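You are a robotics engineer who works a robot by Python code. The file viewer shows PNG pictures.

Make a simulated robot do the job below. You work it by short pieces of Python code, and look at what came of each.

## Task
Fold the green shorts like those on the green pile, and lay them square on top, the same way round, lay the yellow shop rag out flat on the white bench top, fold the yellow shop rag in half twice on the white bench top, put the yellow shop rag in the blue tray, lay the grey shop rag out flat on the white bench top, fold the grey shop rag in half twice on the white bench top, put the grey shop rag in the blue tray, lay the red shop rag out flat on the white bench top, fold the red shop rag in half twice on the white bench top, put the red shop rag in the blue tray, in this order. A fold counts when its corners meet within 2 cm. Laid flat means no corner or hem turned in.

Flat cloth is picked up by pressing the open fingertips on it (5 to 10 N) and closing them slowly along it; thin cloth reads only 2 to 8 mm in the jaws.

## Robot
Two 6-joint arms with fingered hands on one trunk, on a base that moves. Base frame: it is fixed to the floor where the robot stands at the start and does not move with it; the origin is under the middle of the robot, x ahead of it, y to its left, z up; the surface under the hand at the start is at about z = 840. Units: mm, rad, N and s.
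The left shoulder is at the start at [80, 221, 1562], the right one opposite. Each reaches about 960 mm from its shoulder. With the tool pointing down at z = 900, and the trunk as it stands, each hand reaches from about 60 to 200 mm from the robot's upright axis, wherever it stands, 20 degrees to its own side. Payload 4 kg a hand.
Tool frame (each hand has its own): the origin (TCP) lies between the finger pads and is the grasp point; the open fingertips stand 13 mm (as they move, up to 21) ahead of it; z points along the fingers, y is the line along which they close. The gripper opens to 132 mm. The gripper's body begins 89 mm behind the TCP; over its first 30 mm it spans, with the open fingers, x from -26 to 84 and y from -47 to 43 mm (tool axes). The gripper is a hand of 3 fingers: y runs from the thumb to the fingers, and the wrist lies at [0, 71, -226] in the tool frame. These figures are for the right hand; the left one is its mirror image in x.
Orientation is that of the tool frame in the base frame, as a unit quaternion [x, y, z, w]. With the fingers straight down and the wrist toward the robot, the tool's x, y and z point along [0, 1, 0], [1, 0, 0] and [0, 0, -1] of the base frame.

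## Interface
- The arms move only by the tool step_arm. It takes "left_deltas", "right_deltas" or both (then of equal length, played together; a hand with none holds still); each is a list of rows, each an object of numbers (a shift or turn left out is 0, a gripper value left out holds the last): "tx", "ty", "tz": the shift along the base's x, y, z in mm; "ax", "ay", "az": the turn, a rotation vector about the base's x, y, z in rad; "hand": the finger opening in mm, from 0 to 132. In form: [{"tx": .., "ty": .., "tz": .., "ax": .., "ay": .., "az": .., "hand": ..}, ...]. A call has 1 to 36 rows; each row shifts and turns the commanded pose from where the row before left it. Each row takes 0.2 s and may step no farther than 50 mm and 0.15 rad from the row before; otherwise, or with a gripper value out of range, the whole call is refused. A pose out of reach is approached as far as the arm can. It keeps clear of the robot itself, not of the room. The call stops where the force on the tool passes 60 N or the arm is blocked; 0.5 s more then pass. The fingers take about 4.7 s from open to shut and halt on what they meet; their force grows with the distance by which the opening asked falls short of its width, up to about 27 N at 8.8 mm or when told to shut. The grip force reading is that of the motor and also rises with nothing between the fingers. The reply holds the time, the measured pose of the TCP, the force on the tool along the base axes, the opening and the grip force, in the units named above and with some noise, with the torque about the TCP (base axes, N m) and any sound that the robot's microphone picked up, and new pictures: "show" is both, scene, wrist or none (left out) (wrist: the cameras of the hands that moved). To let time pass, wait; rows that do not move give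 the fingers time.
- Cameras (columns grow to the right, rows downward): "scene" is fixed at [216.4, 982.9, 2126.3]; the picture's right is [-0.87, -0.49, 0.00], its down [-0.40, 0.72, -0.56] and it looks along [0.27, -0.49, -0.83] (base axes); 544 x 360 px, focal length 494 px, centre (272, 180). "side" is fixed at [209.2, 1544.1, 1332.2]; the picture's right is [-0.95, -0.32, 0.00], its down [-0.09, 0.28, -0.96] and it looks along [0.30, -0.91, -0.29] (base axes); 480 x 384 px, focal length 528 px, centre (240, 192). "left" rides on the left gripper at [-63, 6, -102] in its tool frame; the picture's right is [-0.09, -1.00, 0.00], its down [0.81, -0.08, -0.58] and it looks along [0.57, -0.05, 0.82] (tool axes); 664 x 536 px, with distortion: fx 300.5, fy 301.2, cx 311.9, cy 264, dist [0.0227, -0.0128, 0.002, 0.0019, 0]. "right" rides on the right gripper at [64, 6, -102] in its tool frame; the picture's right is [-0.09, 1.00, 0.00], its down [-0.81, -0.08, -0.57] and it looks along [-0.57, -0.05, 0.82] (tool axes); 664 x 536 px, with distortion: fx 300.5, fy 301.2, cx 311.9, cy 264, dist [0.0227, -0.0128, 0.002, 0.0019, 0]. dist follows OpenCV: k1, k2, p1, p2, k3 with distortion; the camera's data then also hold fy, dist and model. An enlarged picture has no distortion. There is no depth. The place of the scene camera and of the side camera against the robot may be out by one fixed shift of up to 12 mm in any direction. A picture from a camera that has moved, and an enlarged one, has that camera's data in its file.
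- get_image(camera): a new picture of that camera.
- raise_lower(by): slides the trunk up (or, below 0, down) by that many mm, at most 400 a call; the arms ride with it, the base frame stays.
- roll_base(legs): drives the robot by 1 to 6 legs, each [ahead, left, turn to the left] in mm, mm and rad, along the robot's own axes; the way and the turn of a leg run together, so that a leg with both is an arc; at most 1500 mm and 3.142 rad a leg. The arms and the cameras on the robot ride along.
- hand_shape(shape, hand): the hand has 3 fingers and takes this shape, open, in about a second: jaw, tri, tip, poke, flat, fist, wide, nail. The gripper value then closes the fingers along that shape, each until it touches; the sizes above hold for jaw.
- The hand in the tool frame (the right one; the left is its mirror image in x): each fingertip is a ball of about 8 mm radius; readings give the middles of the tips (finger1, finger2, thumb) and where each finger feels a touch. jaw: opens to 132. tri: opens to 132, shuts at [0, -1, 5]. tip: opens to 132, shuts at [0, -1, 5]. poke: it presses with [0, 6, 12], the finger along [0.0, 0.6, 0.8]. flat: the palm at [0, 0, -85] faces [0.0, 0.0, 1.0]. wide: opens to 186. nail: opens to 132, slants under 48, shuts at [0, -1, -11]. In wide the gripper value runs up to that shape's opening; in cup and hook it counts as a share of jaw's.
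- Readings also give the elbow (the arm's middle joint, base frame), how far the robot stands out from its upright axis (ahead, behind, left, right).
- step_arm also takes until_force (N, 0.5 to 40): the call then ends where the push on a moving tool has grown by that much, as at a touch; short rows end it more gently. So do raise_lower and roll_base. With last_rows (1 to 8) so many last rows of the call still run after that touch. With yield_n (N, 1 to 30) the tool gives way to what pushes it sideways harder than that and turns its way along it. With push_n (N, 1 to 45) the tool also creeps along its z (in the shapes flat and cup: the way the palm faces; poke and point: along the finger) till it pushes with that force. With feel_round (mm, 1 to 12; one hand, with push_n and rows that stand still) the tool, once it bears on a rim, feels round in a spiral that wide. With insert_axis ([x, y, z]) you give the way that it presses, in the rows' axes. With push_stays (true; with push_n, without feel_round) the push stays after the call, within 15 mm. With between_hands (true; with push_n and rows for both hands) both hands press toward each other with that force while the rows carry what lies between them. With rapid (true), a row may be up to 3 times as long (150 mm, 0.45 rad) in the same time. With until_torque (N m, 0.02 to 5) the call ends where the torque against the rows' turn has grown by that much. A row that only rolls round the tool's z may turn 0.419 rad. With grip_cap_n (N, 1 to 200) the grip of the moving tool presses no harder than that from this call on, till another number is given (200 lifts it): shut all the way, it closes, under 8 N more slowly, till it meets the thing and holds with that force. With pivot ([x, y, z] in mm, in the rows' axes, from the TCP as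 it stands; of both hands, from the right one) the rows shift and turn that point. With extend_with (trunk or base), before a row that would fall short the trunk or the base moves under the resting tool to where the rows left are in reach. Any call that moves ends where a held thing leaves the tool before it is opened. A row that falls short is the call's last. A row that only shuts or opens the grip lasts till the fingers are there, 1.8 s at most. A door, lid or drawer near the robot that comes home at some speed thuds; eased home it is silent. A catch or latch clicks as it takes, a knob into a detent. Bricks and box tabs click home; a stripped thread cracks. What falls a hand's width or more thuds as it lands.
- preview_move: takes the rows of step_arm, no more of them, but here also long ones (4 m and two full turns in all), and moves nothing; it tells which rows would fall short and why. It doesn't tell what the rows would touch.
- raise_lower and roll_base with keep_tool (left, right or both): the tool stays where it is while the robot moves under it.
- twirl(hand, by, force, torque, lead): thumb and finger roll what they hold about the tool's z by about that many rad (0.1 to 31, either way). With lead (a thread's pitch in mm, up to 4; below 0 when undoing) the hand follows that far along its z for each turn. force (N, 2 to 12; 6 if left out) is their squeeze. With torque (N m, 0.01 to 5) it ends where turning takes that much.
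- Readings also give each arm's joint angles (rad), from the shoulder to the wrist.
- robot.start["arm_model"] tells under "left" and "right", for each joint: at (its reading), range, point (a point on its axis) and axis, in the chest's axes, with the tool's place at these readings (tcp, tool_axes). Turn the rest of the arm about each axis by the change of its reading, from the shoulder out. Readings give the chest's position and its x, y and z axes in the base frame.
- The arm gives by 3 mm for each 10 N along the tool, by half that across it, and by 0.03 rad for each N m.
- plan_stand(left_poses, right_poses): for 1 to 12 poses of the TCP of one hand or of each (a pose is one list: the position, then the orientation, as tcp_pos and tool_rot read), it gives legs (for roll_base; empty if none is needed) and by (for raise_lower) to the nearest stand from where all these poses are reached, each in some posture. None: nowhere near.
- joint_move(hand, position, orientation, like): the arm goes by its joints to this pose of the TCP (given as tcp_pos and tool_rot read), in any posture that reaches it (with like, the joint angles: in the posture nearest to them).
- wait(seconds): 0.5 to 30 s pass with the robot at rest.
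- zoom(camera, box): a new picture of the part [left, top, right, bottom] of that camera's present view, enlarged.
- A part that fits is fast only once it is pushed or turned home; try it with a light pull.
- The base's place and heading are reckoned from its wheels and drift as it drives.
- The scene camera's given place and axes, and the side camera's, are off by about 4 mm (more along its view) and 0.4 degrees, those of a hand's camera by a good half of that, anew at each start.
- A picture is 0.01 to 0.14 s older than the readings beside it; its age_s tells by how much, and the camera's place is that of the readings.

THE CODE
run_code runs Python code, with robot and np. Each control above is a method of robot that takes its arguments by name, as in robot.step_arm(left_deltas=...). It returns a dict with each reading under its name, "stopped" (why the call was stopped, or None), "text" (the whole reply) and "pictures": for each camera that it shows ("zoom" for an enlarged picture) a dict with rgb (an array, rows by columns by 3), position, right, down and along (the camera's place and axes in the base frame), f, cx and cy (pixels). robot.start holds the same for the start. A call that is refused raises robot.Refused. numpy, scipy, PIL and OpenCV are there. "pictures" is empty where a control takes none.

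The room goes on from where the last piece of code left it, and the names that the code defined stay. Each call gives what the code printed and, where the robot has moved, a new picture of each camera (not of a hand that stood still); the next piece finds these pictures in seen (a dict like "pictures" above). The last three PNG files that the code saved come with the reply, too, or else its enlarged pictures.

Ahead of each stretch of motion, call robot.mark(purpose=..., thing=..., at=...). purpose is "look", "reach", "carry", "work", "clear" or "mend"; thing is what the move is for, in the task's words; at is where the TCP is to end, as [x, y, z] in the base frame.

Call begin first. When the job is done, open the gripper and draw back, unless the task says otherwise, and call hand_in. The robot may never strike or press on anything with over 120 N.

Request:
begin()

```text
The code runs in /workdir/runs/start0.
time: 0.0
left_tcp_pos: [728.5, 221.4, 1031.3]
left_tool_rot: [0.685, 0.685, 0.174, 0.175]
left_wrist_force: [0.0, 0.0, 0.0]
left_torque: [0.0, 0.0, 0.0]
left_opening: 131.8
left_gripper_force: 0.1
left_shape: jaw
left_fingertips: [[-12.2, 74.3, 4.9], [12.3, 73.7, 5.3], [0.4, -75.2, 4.1]]
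left_joint angles: [0.0, 0.641, 0.0, 0.988, 0.0, -1.824, 0.0]
left_elbow: [335.0, 221.0, 1284.0]
right_tcp_pos: [565.8, 40.4, 985.4]
right_tool_rot: [0.707, 0.707, -0.001, -0.001]
right_wrist_force: [0.0, 0.0, 0.0]
right_torque: [0.0, 0.0, 0.0]
right_opening: 131.8
right_gripper_force: 0.0
right_shape: jaw
right_fingertips: [[11.7, 73.4, 5.2], [-12.1, 73.9, 4.6], [-0.5, -75.1, 2.9]]
right_joint angles: [-0.44, 0.742, 0.0, 0.651, 0.311, -2.021, 0.485]
right_elbow: [334.0, -101.0, 1311.0]
trunk travel left (down, up): [-815.0, 25.0]
robot x, y, heading: [3.5, -2.0, -0.006]
stands out: [810.0, 290.0, 290.0, 320.0]
chest position: [5.5, 1.2, 1562.0]
chest axes: [[1.0, 0.0, -0.0035], [0.0, 1.0, -0.0008], [0.0035, 0.0008, 1.0]]
at 0 s; pictures: scene, right, left, side
```

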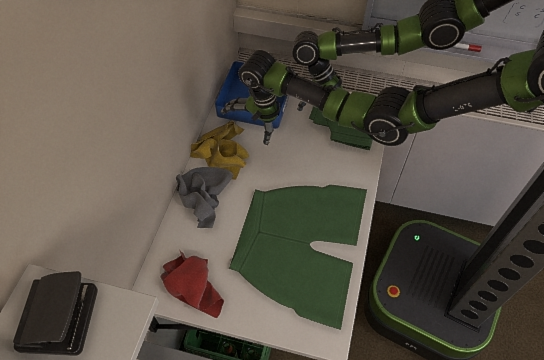

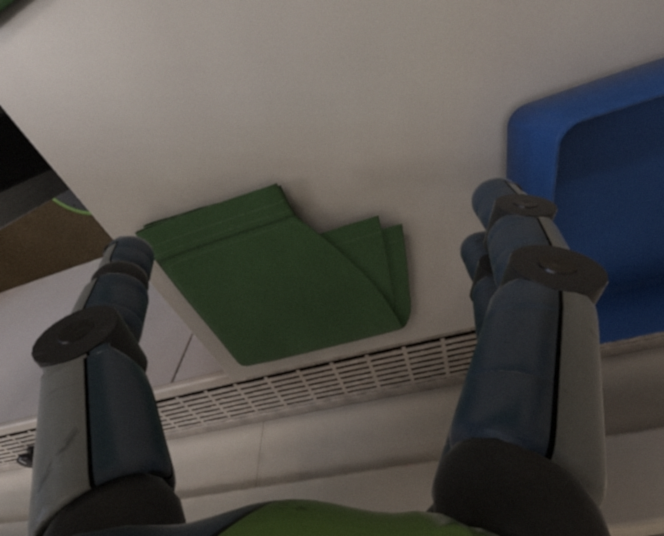

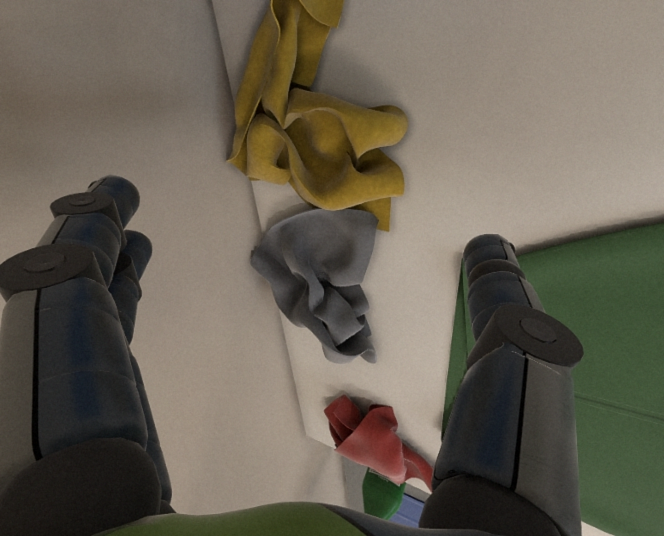

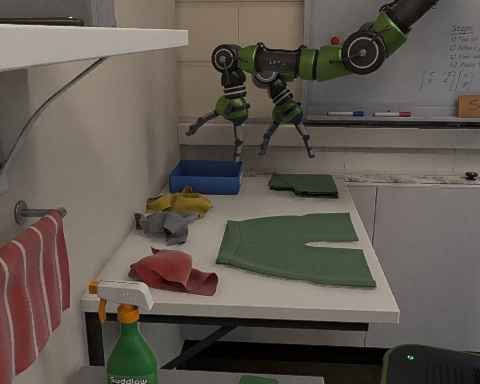

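```python
import numpy as np, cv2
from PIL import Image
print(robot.start.keys())
for k,v in robot.start['pictures'].items():
    print(k,{a:(b if a!='rgb' else b.shape) for a,b in v.items()})
print(robot.start['arm_model'])
r=robot.zoom(camera='scene',box=[290,80,400,170])
print(r['text'])
z1=r['pictures']['zoom']; print({a:(b if a!='rgb' else b.shape) for a,b in z1.items()})
r=robot.zoom(camera='right',box=[120,160,440,400]); z2=r['pictures']['zoom']
r=robot.zoom(camera='side',box=[255,160,355,215]); z3=r['pictures']['zoom']
```

```text
dict_keys(['stopped', 'text', 'time', 'left_tcp_pos', 'left_tool_rot', 'left_wrist_force', 'left_torque', 'left_opening', 'left_gripper_force', 'left_shape', 'left_fingertips', 'left_joint angles', 'left_elbow', 'right_tcp_pos', 'right_tool_rot', 'right_wrist_force', 'right_torque', 'right_opening', 'right_gripper_force', 'right_shape', 'right_fingertips', 'right_joint angles', 'right_elbow', 'trunk travel left (down, up)', 'robot x, y, heading', 'stands out', 'chest position', 'chest axes', 'pictures', 'arm_model'])
scene {'position': array([ 216.4,  982.9, 2126.3]), 'right': array([-0.8735, -0.4869,  0.    ]), 'down': array([-0.4042,  0.725 , -0.5577]), 'along': array([ 0.2715, -0.4871, -0.83  ]), 'f': 494.5, 'cx': 272.0, 'cy': 180.0, 'age_s': 0.107, 'rgb': (360, 544, 3)}
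right {'position': array([ 572.4,  103.9, 1087.7]), 'right': array([ 0.9956, -0.0937, -0.0024]), 'down': array([-0.0753, -0.8145,  0.5752]), 'along': array([-0.0559, -0.5725, -0.818 ]), 'f': 300.5, 'cx': 311.9, 'cy': 264.0, 'fy': 301.2, 'dist': array([ 0.0227, -0.0128,  0.002 ,  0.0019,  0.    ]), 'model': 'radial', 'age_s': 0.097, 'rgb': (536, 664, 3)}
left {'position': array([ 684.2,  158.3, 1123.4]), 'right': array([-0.8741, -0.0928, -0.4769]), 'down': array([-0.3415,  0.8155,  0.4672]), 'along': array([ 0.3456,  0.5713, -0.7445]), 'f': 300.5, 'cx': 311.9, 'cy': 264.0, 'fy': 301.2, 'dist': array([ 0.0227, -0.0128,  0.002 ,  0.0019,  0.    ]), 'model': 'radial', 'age_s': 0.111, 'rgb': (536, 664, 3)}
side {'position': array([ 209.2, 1544.1, 1332.2]), 'right': array([-0.9484, -0.3172,  0.    ]), 'down': array([-0.0932,  0.2788, -0.9558]), 'along': array([ 0.3032, -0.9065, -0.2939]), 'f': 527.5, 'cx': 240.0, 'cy': 192.0, 'age_s': 0.118, 'rgb': (384, 480, 3)}
{'left': {'at': [0.0, 0.64054, 0.0, 0.98803, 0.00052, -1.82422, 0.0], 'range': [[-1.8675, 1.8675], [-1.15192, 2.16421], [0.0, 0.0], [0.03491, 2.56563], [-2.86234, 2.86234], [-2.00713, 2.00713], [-3.00197, 3.00197]], 'point': [[74.1, 219.6, 104.2], [74.5, 219.7, 0.6], [142.0, 219.7, -89.4], [330.0, 219.8, -276.5], [441.5, 219.9, -307.7], [673.7, 219.8, -293.5], [660.3, 219.9, -362.2]], 'axis': [[-0.0035, -0.0008, 1.0], [-0.0001, -1.0, -0.0008], [0.0, 0.0, 0.0], [-0.0001, -1.0, -0.0008], [-0.9981, 0.0001, -0.0612], [-0.0001, -1.0, -0.0003], [0.191, -0.0003, 0.9816]], 'slides': [False, False, False, False, False, False, False], 'tcp': [721.2, 219.9, -525.1], 'tool_axes': [[0.0001, 1.0, 0.0003], [0.8747, -0.0002, 0.4846], [0.4846, 0.0002, -0.8747]]}, 'right': {'at': [-0.44, 0.74159, 0.0, 0.65083, 0.3098, -2.02161, 0.4845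], 'range': [[-1.8675, 1.8675], [-1.15192, 2.16421], [0.0, 0.0], [0.03491, 2.56563], [-2.86234, 2.86234], [-2.00713, 2.00713], [-3.00197, 3.00197]], 'point': [[74.1, -222.1, 103.8], [74.5, -222.0, 0.2], [143.5, -189.6, -82.5], [329.8, -102.0, -249.7], [421.4, -59.0, -306.1], [628.6, 38.5, -346.6], [583.8, 38.6, -400.4]], 'axis': [[0.0035, 0.0008, -1.0], [0.4259, -0.9048, 0.0008], [0.0, 0.0, 0.0], [0.4259, -0.9048, 0.0008], [0.891, 0.4193, -0.174], [0.3577, -0.8845, -0.2995], [-0.6397, 0.0015, -0.7686]], 'slides': [False, False, False, False, False, False, False], 'tcp': [558.8, 39.0, -572.4], 'tool_axes': [[0.0002, 1.0, 0.0018], [1.0, -0.0002, 0.004], [0.004, 0.0018, -1.0]]}}
4.00 times; it has an f, cx and cy of its own
{'position': array([ 216.4,  982.9, 2126.3]), 'right': array([-0.8735, -0.4869,  0.    ]), 'down': array([-0.4042,  0.725 , -0.5577]), 'along': array([ 0.2715, -0.4871, -0.83  ]), 'f': 1978.2, 'cx': -20.0, 'cy': 400.0, 'age_s': 0.107, 'rgb': (360, 544, 3)}
at 0 s; pictures: 002_zoom.png, 003_zoom.png, 004_zoom.png
```

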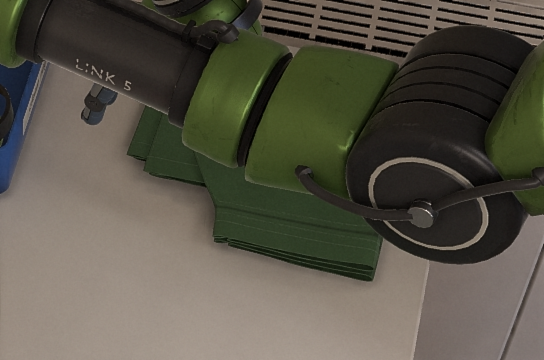

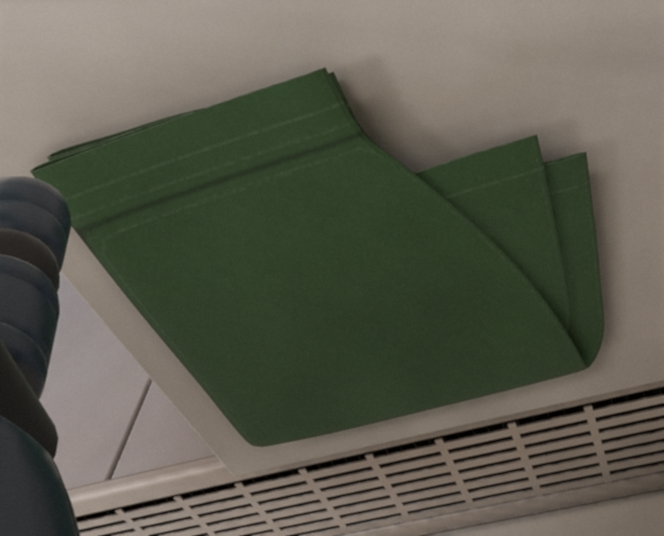

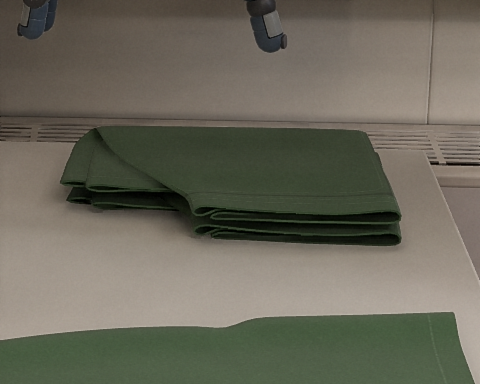

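```python
from scipy.spatial.transform import Rotation as Rot
def proj(c,P):
    P=np.asarray(P,float); d=P-c['position']
    x=d@c['right'];y=d@c['down'];z=d@c['along']
    x=x/z;y=y/z
    if 'dist' in c and c['dist'] is not None:
        k1,k2,p1,p2,k3=c['dist']; r2=x*x+y*y; r2=np.minimum(r2,3.0)
        s=1+k1*r2+k2*r2*r2+k3*r2**3
        x,y=x*s+2*p1*x*y+p2*(r2+2*x*x), y*s+p1*(r2+2*y*y)+2*p2*x*y
    u=c['f']*x+c['cx']; v=c.get('fy',c['f'])*y+c['cy']
    u=np.where(z>0,u,-1e4)
    return np.stack([u,v],-1)
def ray(c,u,v):
    x=(u-c['cx'])/c['f']; y=(v-c['cy'])/c.get('fy',c['f'])
    if 'dist' in c and c['dist'] is not None:
        K=np.array([[c['f'],0,c['cx']],[0,c.get('fy',c['f']),c['cy']],[0,0,1]])
        x,y=cv2.undistortPoints(np.array([[[u,v]]],float),K,np.array(c['dist']))[0,0]
    d=x*c['right']+y*c['down']+c['along']
    return d/np.linalg.norm(d)
def bp(c,u,v,z=840):
    d=ray(c,u,v); t=(z-c['position'][2])/d[2]
    return np.round(c['position']+t*d,1)
def tri(obs):
    A=np.zeros((3,3));b=np.zeros(3)
    for c,u,v in obs:
        d=ray(c,u,v);M=np.eye(3)-np.outer(d,d);A+=M;b+=M@c['position']
    P=np.linalg.solve(A,b)
    return np.round(P,1),[round(float(np.linalg.norm(np.cross(ray(c,u,v),P-c['position']))),1) for c,u,v in obs]
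def top(c,x0=300,x1=1000,y0=-400,y1=800,z=840,s=1.0,name=None,grid=50,gain=1.0,marks=None):
    # picture: up = +x, left = +y
    H=int((x1-x0)*s);W=int((y1-y0)*s)
    jj,ii=np.meshgrid(np.arange(W),np.arange(H))
    P=np.stack([x1-ii/s,y1-jj/s,np.full(ii.shape,z,float)],-1)
    uv=(proj(c,P)-0.5*0).astype(np.float32)
    im=cv2.remap(np.ascontiguousarray(c['rgb']),uv[...,0]-0.5,uv[...,1]-0.5,cv2.INTER_CUBIC)
    im=np.clip(im.astype(float)*gain,0,255).astype(np.uint8)
    if grid:
        ov=im.copy()
        for x in range(int(np.ceil(x0/grid)*grid),int(x1)+1,grid):
            i=int(round((x1-x)*s));cv2.line(ov,(0,i),(W,i),(255,255,255),1)
        for y in range(int(np.ceil(y0/grid)*grid),int(y1)+1,grid):
            j=int(round((y1-y)*s));cv2.line(ov,(j,0),(j,H),(255,255,255),1)
        im=cv2.addWeighted(im,0.8,ov,0.2,0)
        for x in range(int(np.ceil(x0/grid)*grid),int(x1)+1,grid):
            i=int(round((x1-x)*s));cv2.putText(im,str(x),(2,i-2),0,0.38,(0,255,255),1)
        for y in range(int(np.ceil(y0/grid)*grid),int(y1)+1,grid):
            j=int(round((y1-y)*s));cv2.putText(im,str(y),(j+2,H-4),0,0.38,(0,255,255),1)
    if marks is not None:
        for m in marks:
            cv2.drawMarker(im,(int(round((y1-m[1])*s)),int(round((x1-m[0])*s))),(255,0,255),cv2.MARKER_CROSS,9,1)
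    if name: Image.fromarray(im).save(name)
    return im
S0=robot.start['pictures']
top(S0['scene'],300,1100,-450,850,name='a.png',gain=1.3)
zs=robot.zoom(camera='scene',box=[190,170,400,335])['pictures']['zoom']
Image.fromarray(zs['rgb']).resize((1088,720),Image.BICUBIC).save('b.png')
top(S0['right'],350,800,-350,100,z=860,s=2,name='c.png',gain=1.5)
```

```text
at 0 s; pictures: a.png, b.png, c.png
```

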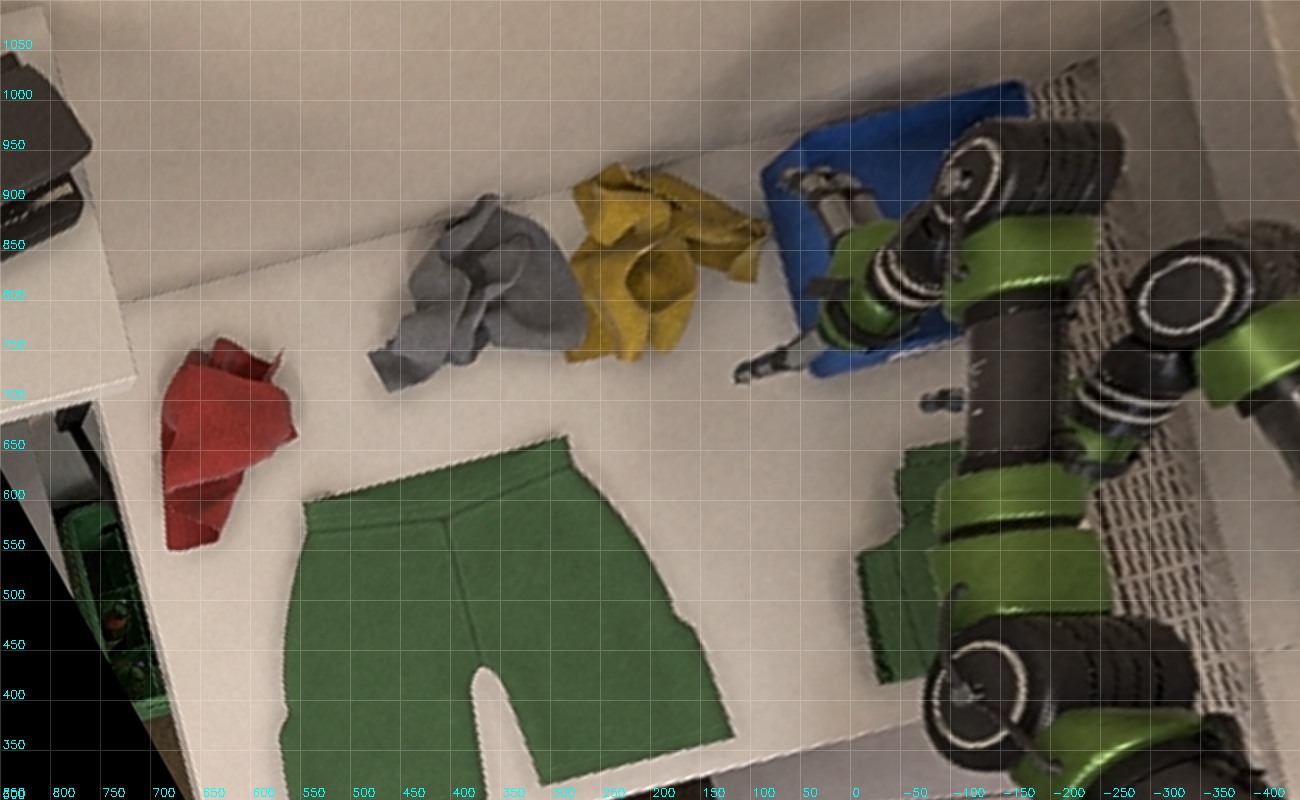

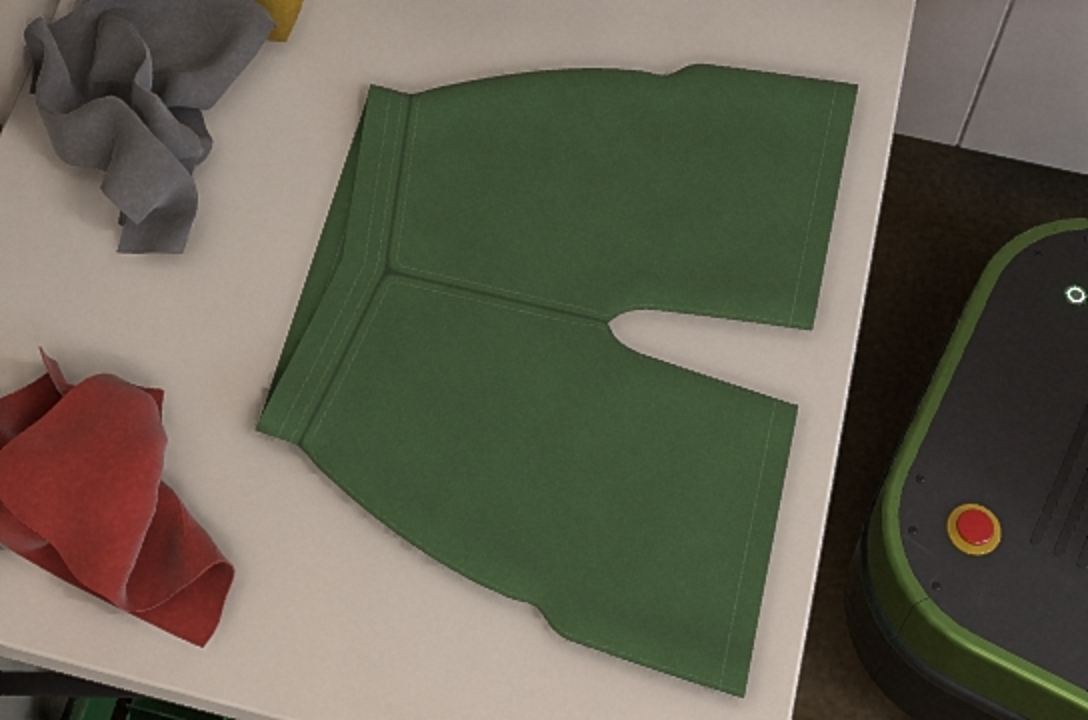

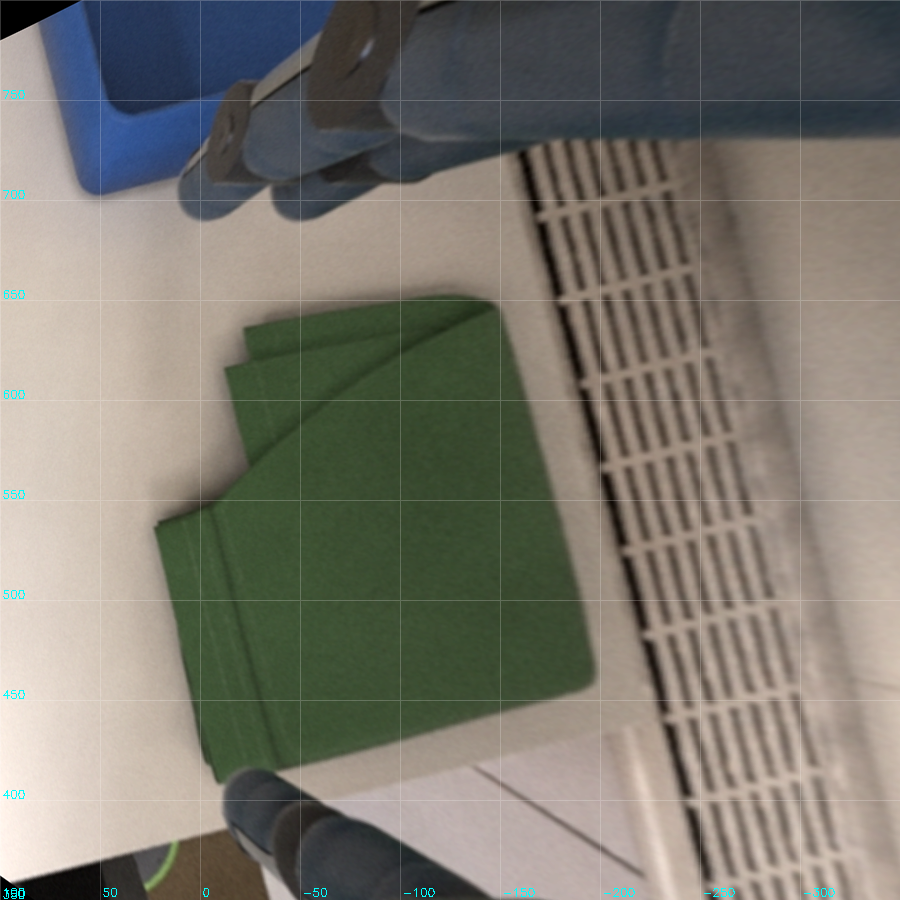

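```python
def Z(cam,box,name=None,gain=1.0,sc=1):
    z=robot.zoom(camera=cam,box=box)['pictures']['zoom']
    if name:
        im=np.clip(z['rgb'].astype(float)*gain,0,255).astype(np.uint8)
        if sc!=1: im=cv2.resize(im,None,fx=sc,fy=sc,interpolation=cv2.INTER_CUBIC)
        Image.fromarray(im).save(name)
    return z
zp1=Z('side',[263,160,343,224],'a.png',1.8,2)
zp2=Z('scene',[298,98,388,158],'b.png',1.8,2)
zp3=Z('right',[250,160,430,305],'c.png',2.0,1.5)
```

```text
at 0 s; pictures: a.png, b.png, c.png
```

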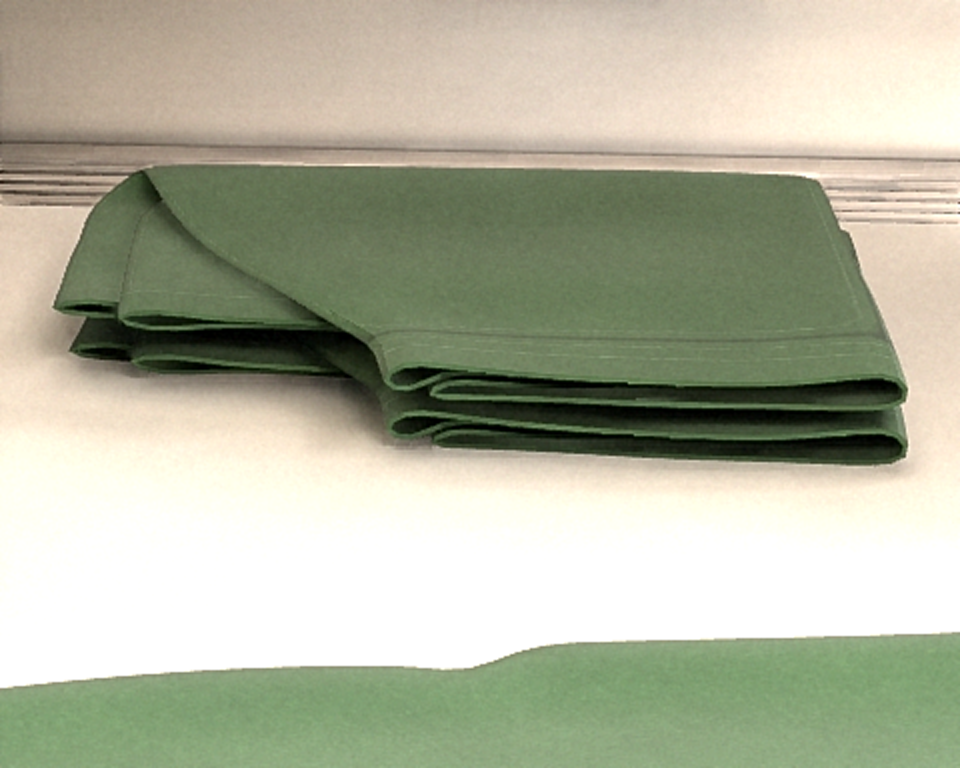

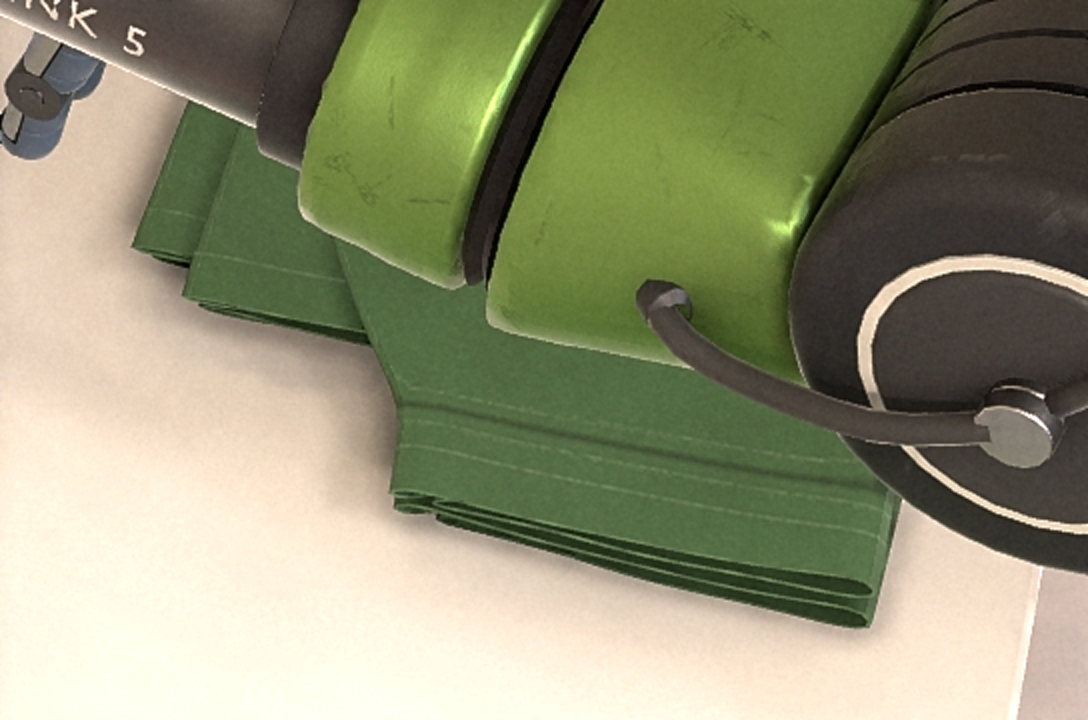

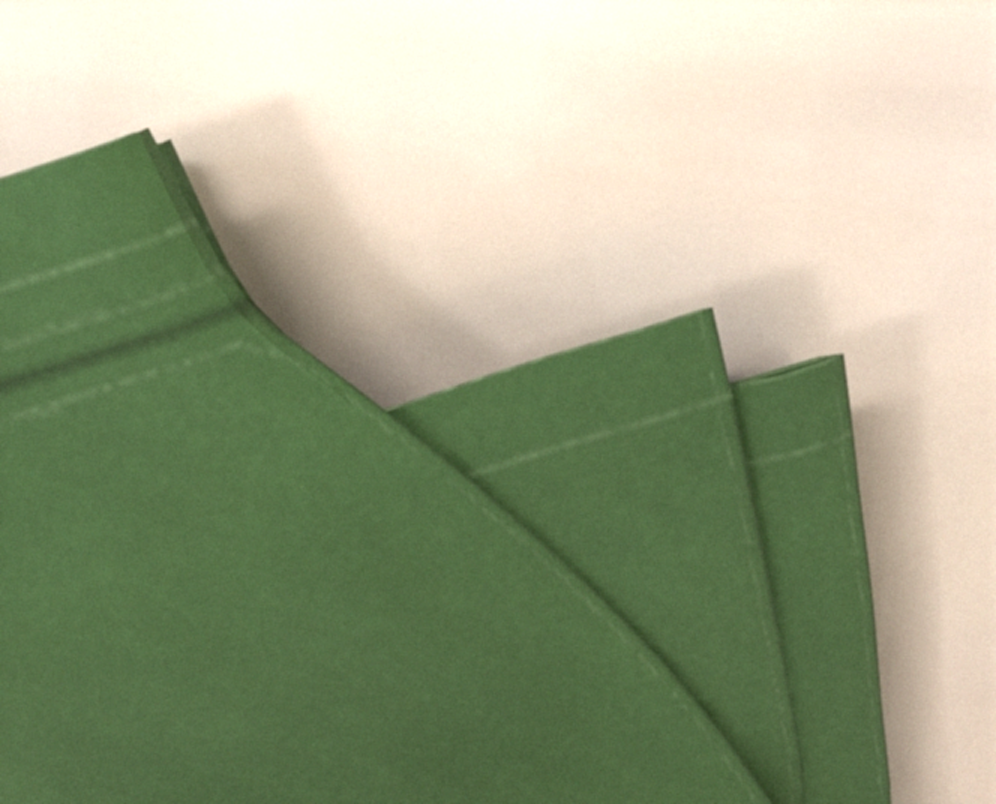

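```python
pts={'waist_out':((385,378),(391,490),(148,128)),'hem_up':((118,320),(183,295),(712,308)),'hem_lo':((53,306),(132,245),(843,355))}
for k,(a,b,c) in pts.items():
    o=[(zp1,a[0]/2,a[1]/2),(zp2,b[0]/2,b[1]/2),(zp3,c[0]/1.5,c[1]/1.5)]
    print(k,tri(o),tri(o[:2]),tri([o[0],o[2]]))
def tips(r,h):
    R=Rot.from_quat(r[h+'_tool_rot']).as_matrix()
    return np.array(r[h+'_tcp_pos'])+np.array(r[h+'_fingertips'])@R.T
T=np.vstack([tips(robot.start,'left'),tips(robot.start,'right')]); print(T.round(1))
za=Z('side',[180,75,330,185]); zb=Z('scene',[215,75,315,155])
for z,n in((za,'a.png'),(zb,'b.png')):
    im=cv2.resize(np.clip(z['rgb']*1.4,0,255).astype(np.uint8),None,fx=2.5,fy=2.5,interpolation=cv2.INTER_CUBIC)
    for p in proj(z,T): cv2.drawMarker(im,(int(p[0]*2.5),int(p[1]*2.5)),(255,0,255),cv2.MARKER_CROSS,12,1)
    print(proj(z,T)*2.5, z['f']*2.5)
    Image.fromarray(im).save(n)
```

```text
waist_out (array([539.5,  18.3, 861.5]), [4.8, 9.4, 6.3]) (array([545.5,  -2.1, 850.2]), [0.3, 0.3]) (array([538. ,  23.9, 858.8]), [1.6, 1.6])
hem_up (array([620.8, -20.7, 856.3]), [2.9, 9.1, 7.2]) (array([627.2, -38.7, 848. ]), [0.4, 0.4]) (array([618.6, -13.4, 855.7]), [1.4, 1.4])
hem_lo (array([642.1, -32. , 854.5]), [2.3, 8.9, 7.3]) (array([648.3, -49. , 847.1]), [0.5, 0.5]) (array([639.5, -24.1, 854.5]), [1.4, 1.4])
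[[ 796.1  209.2 1062.6]
 [ 795.8  233.7 1061.9]
 [ 664.4  221.8  991.7]
 [ 639.2   52.1  980. ]
 [ 639.7   28.3  980.6]
 [ 490.7   39.9  982.7]]
[[  96.94555645  489.49880447]
 [  69.29647827  503.96660068]
 [ 443.8897843   724.38349332]
 [ 654.15533057  658.34951615]
 [ 670.38668926  643.56693994]
 [1051.62794999  672.55220357]] 4220.25
[[ 249.74443079  388.27059745]
 [ 199.50917198  454.11180104]
 [ 678.22184333  792.67199267]
 [1065.94634788  425.47183116]
 [1104.21616164  366.35491674]
 [1582.45148653  593.10999209]] 5563.75
at 0 s; pictures: a.png, b.png
```

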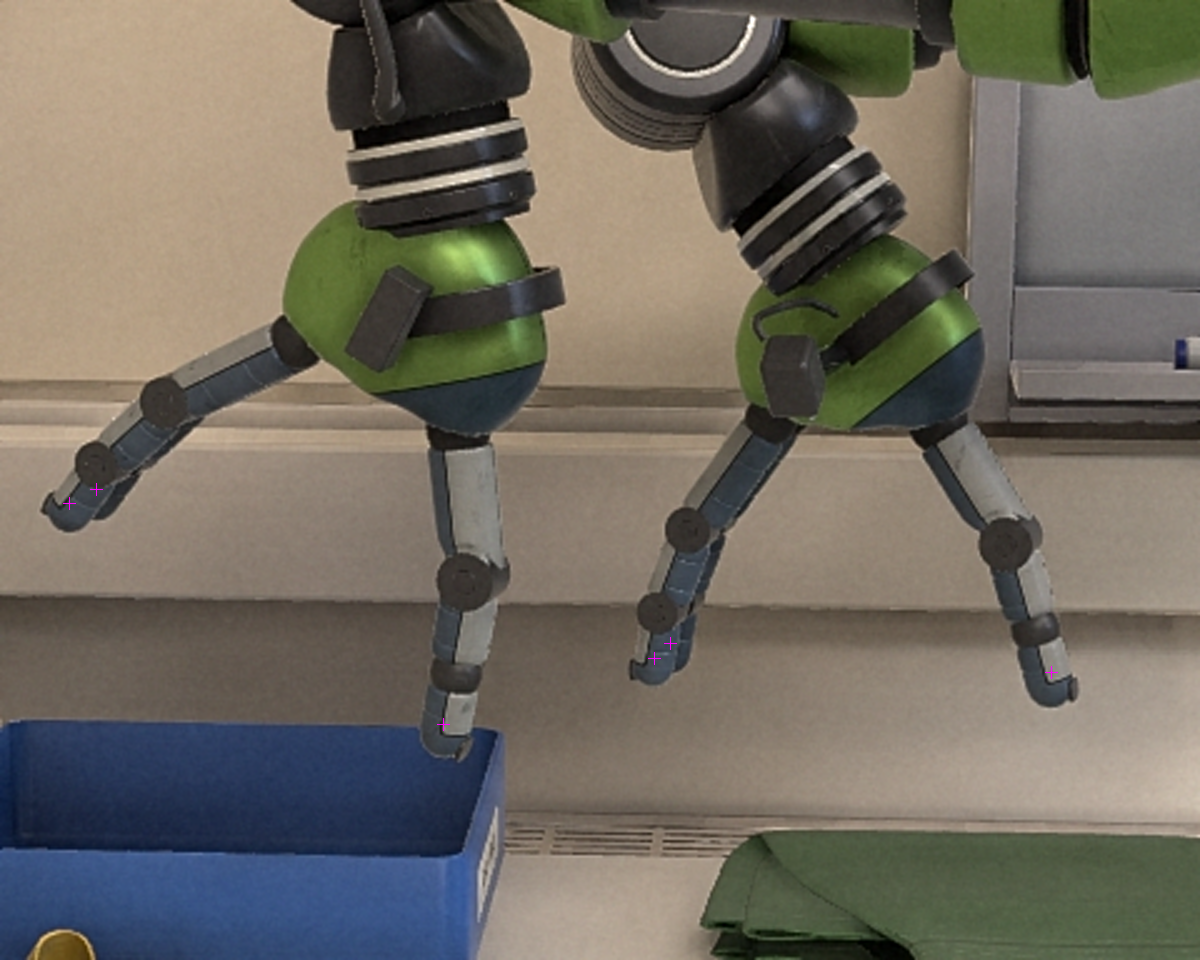

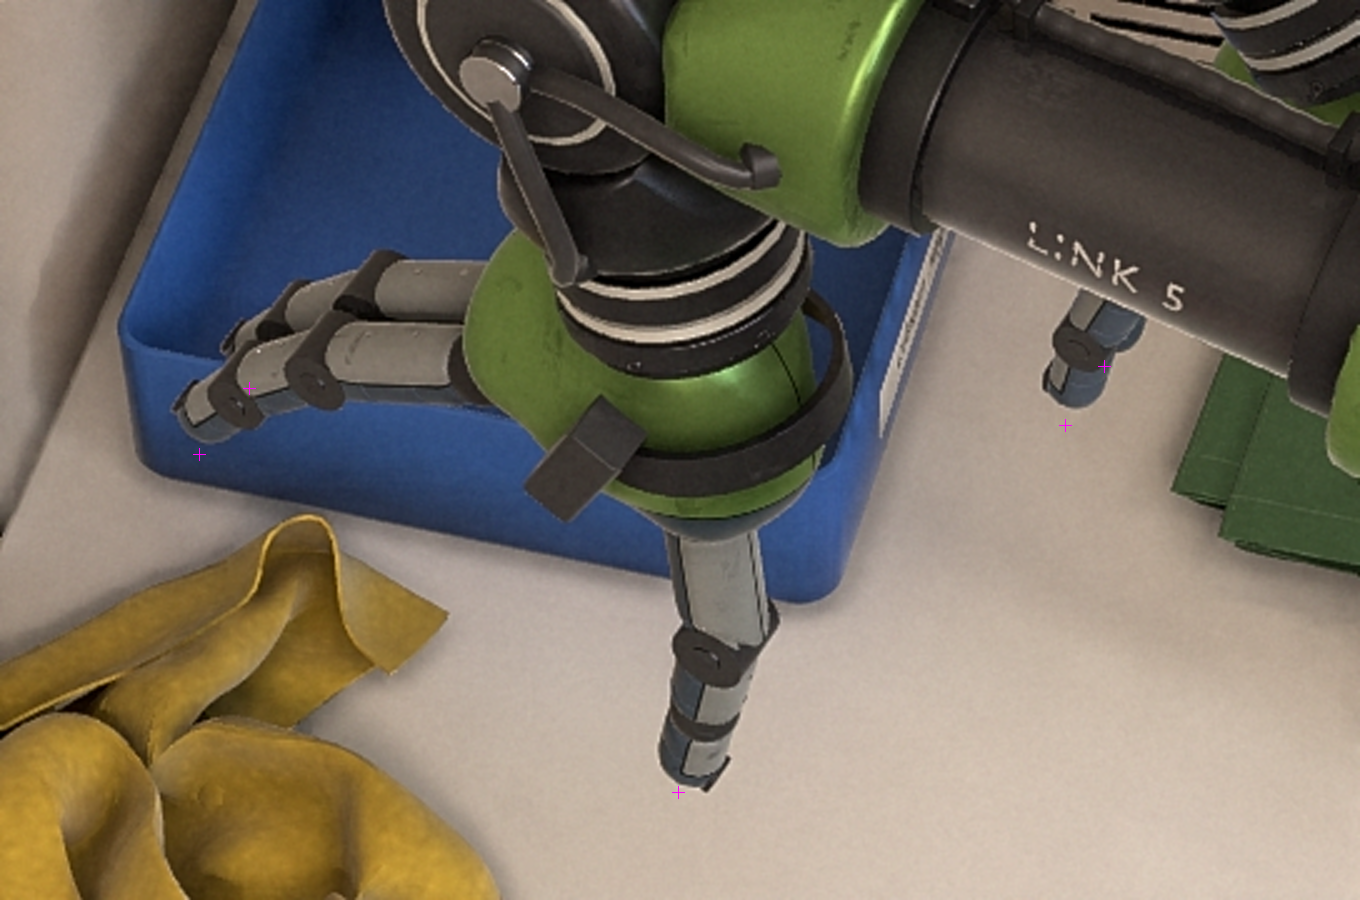

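```python
from scipy.optimize import least_squares
CAL={'scene':np.zeros(6),'side':np.zeros(6)}
def camname(c):
    if np.allclose(c['position'],S0['scene']['position'],atol=0.2): return 'scene'
    if np.allclose(c['position'],S0['side']['position'],atol=0.2): return 'side'
    return None
def cor(c,cal=None):
    n=camname(c)
    if n is None: return c
    p=(cal or CAL)[n]; R=Rot.from_rotvec(p[3:]).as_matrix()
    d=dict(c); d['position']=c['position']+p[:3]
    for k in('right','down','along'): d[k]=R@c[k]
    return d
KN=[(za,69/2.5,510/2.5,T[1]),(za,444/2.5,735/2.5,T[2]),(za,653/2.5,665/2.5,T[3]),(za,1050/2.5,685/2.5,T[5]),
    (zb,209/2.5,416/2.5,T[1]),(zb,689/2.5,756/2.5,T[2]),(zb,1075/2.5,380/2.5,T[3])]
TR=[[(zp1,a[0]/2,a[1]/2),(zp2,b[0]/2,b[1]/2),(zp3,c[0]/1.5,c[1]/1.5)] for a,b,c in pts.values()]
zl=Z('left',[360,180,420,245],'a.png',1.6,1)
zs2=Z('scene',[205,150,265,200],'b.png',1.3,1.5)
zd2=Z('side',[170,180,250,244],'c.png',1.5,2)
```

```text
at 0 s; pictures: a.png, b.png, c.png
```

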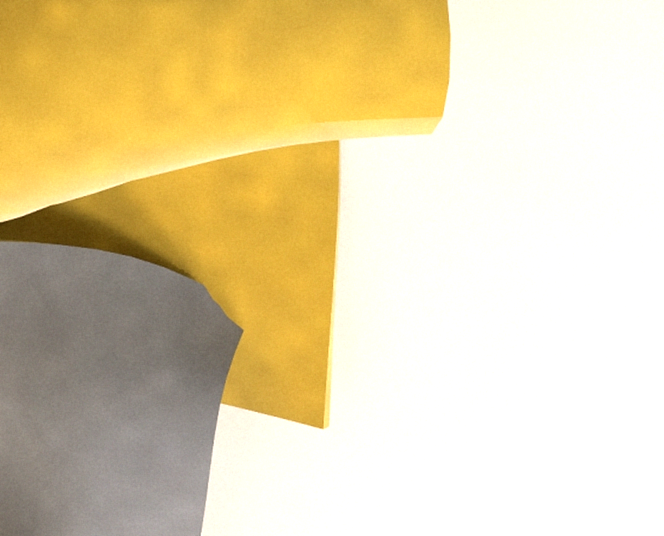

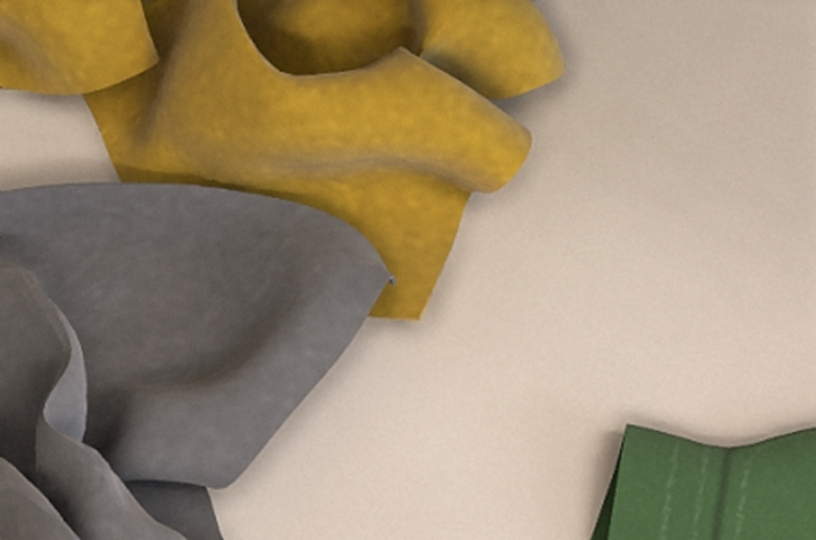

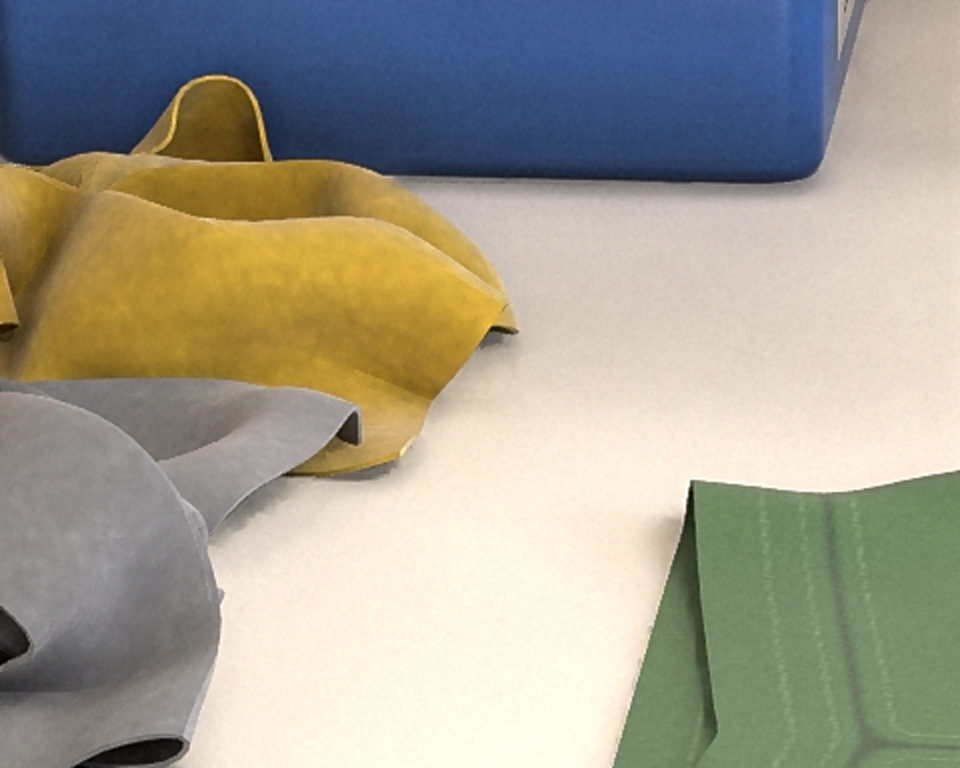

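```python
TR.append([(zl,326,428),(zs2,420/1.5,319/1.5),(zd2,200,457/2)])
TR.append([(zs2,627/1.5,424/1.5),(zd2,346,481/2)])
zd3=Z('side',[205,180,410,344],'a.png',1.3,2.5)
zs3=Z('scene',[190,170,400,335],'b.png',1.3,2.5)
```

```text
at 0 s; pictures: a.png, b.png
```

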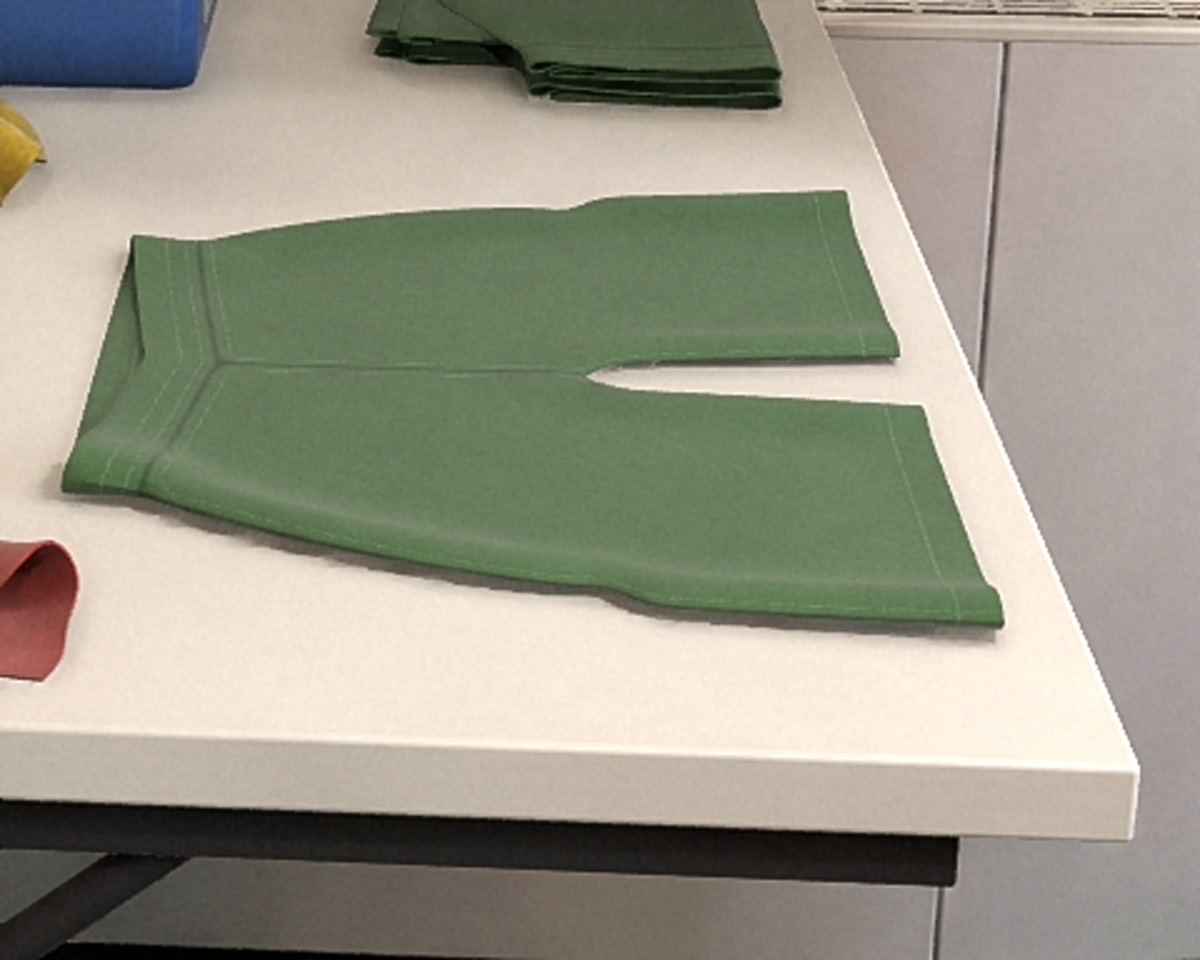

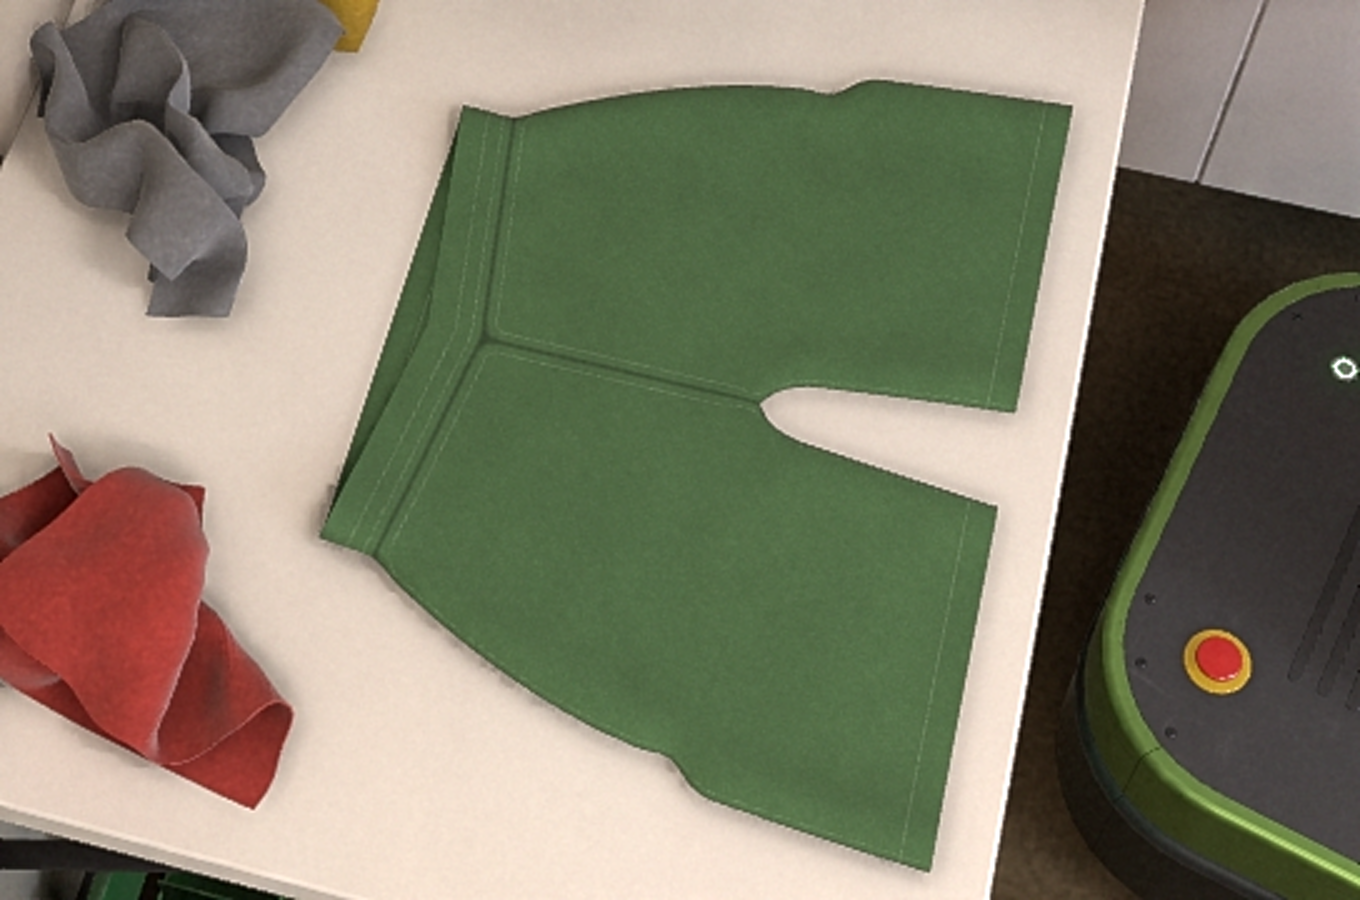

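```python
sh={'wR':((133,236),(463,105)),'wL':((62,488),(320,537)),'hRo':((846,190),(1072,106)),'hRi':((900,355),(1015,412)),'hLi':((922,406),(998,507)),'hLo':((1003,625),(930,871)),'crotch':((586,375),(759,404))}
TRS={k:[(zd3,a[0]/2.5,a[1]/2.5),(zs3,b[0]/2.5,b[1]/2.5)] for k,(a,b) in sh.items()}
def fitcal(KN,TR):
    P0=np.array([tri(o)[0] for o in TR])
    def res(x):
        com=x[:3]; cal={'scene':np.r_[com+x[3:6],x[6:9]],'side':np.r_[com+x[9:12],x[12:15]]}
        P=x[15:].reshape(-1,3); r=[com/7,x[3:6]/3.5,x[6:9]/0.005,x[9:12]/3.5,x[12:15]/0.005]
        def e(c,u,v,p,s):
            c=cor(c,cal); d=ray(c,u,v); w=p-c['position']; return (w-d*(w@d))/s
        for c,u,v,p in KN: r.append(e(c,u,v,p,1.5))
        for o,p in zip(TR,P):
            for c,u,v in o: r.append(e(c,u,v,p,1.0 if camname(c) else 2.0))
        return np.concatenate(r)
    s=least_squares(res,np.r_[np.zeros(15),P0.ravel()],x_scale=np.r_[[1]*6,[.001]*3,[1]*3,[.001]*3,np.ones(P0.size)])
    x=s.x
    CAL['scene']=np.r_[x[:3]+x[3:6],x[6:9]];CAL['side']=np.r_[x[:3]+x[9:12],x[12:15]]
    print('cost',s.cost,CAL); return x[15:].reshape(-1,3)
P=fitcal(KN,TR+list(TRS.values()))
print(P.round(1))
# bench near edge
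e1=bp(cor(zs3),1143/2.5,0);e2=bp(cor(zs3),990/2.5,900/2.5);print(e1,e2, np.arctan2(e1[0]-e2[0],e2[1]-e1[1]))
print(bp(cor(zd3),1138/2.5,766/2.5), bp(cor(zd3),0,725/2.5), bp(S0['right'],233,378),bp(S0['right'],0,105))
```

```text
cost 5.145511413067186 {'scene': array([ 1.39183130e+00,  2.84990649e+00, -2.27751408e-01,  7.41489980e-03,
        5.67838662e-07, -4.38173373e-03]), 'side': array([ 1.61289547e+00,  2.01527498e+00,  7.96892587e-01, -2.74698855e-03,
        2.89409045e-03, -9.89443001e-04])}
[[538.   24.2 862.5]
 [618.2 -12.2 860. ]
 [638.9 -22.5 858.9]
 [730.3 297.5 846.3]
 [658.2 302.5 850.9]
 [658.4 302.2 850.1]
 [593.4 561.3 847.5]
 [358.5 140.7 853.2]
 [311.9 326.6 847.3]
 [297.7 380.7 848.4]
 [251.3 567.8 850.8]
 [431.5 386.1 845.7]]
[352.8  44.9 840. ] [220.8 563.1 840. ] 0.24942348146063995
[204.2 630.6 840. ] [553.4 721.9 840. ] [ 430.3 -248.3  840. ] [340.1  94.3 840. ]
at 0 s; pictures: none, as the robot has not moved
```

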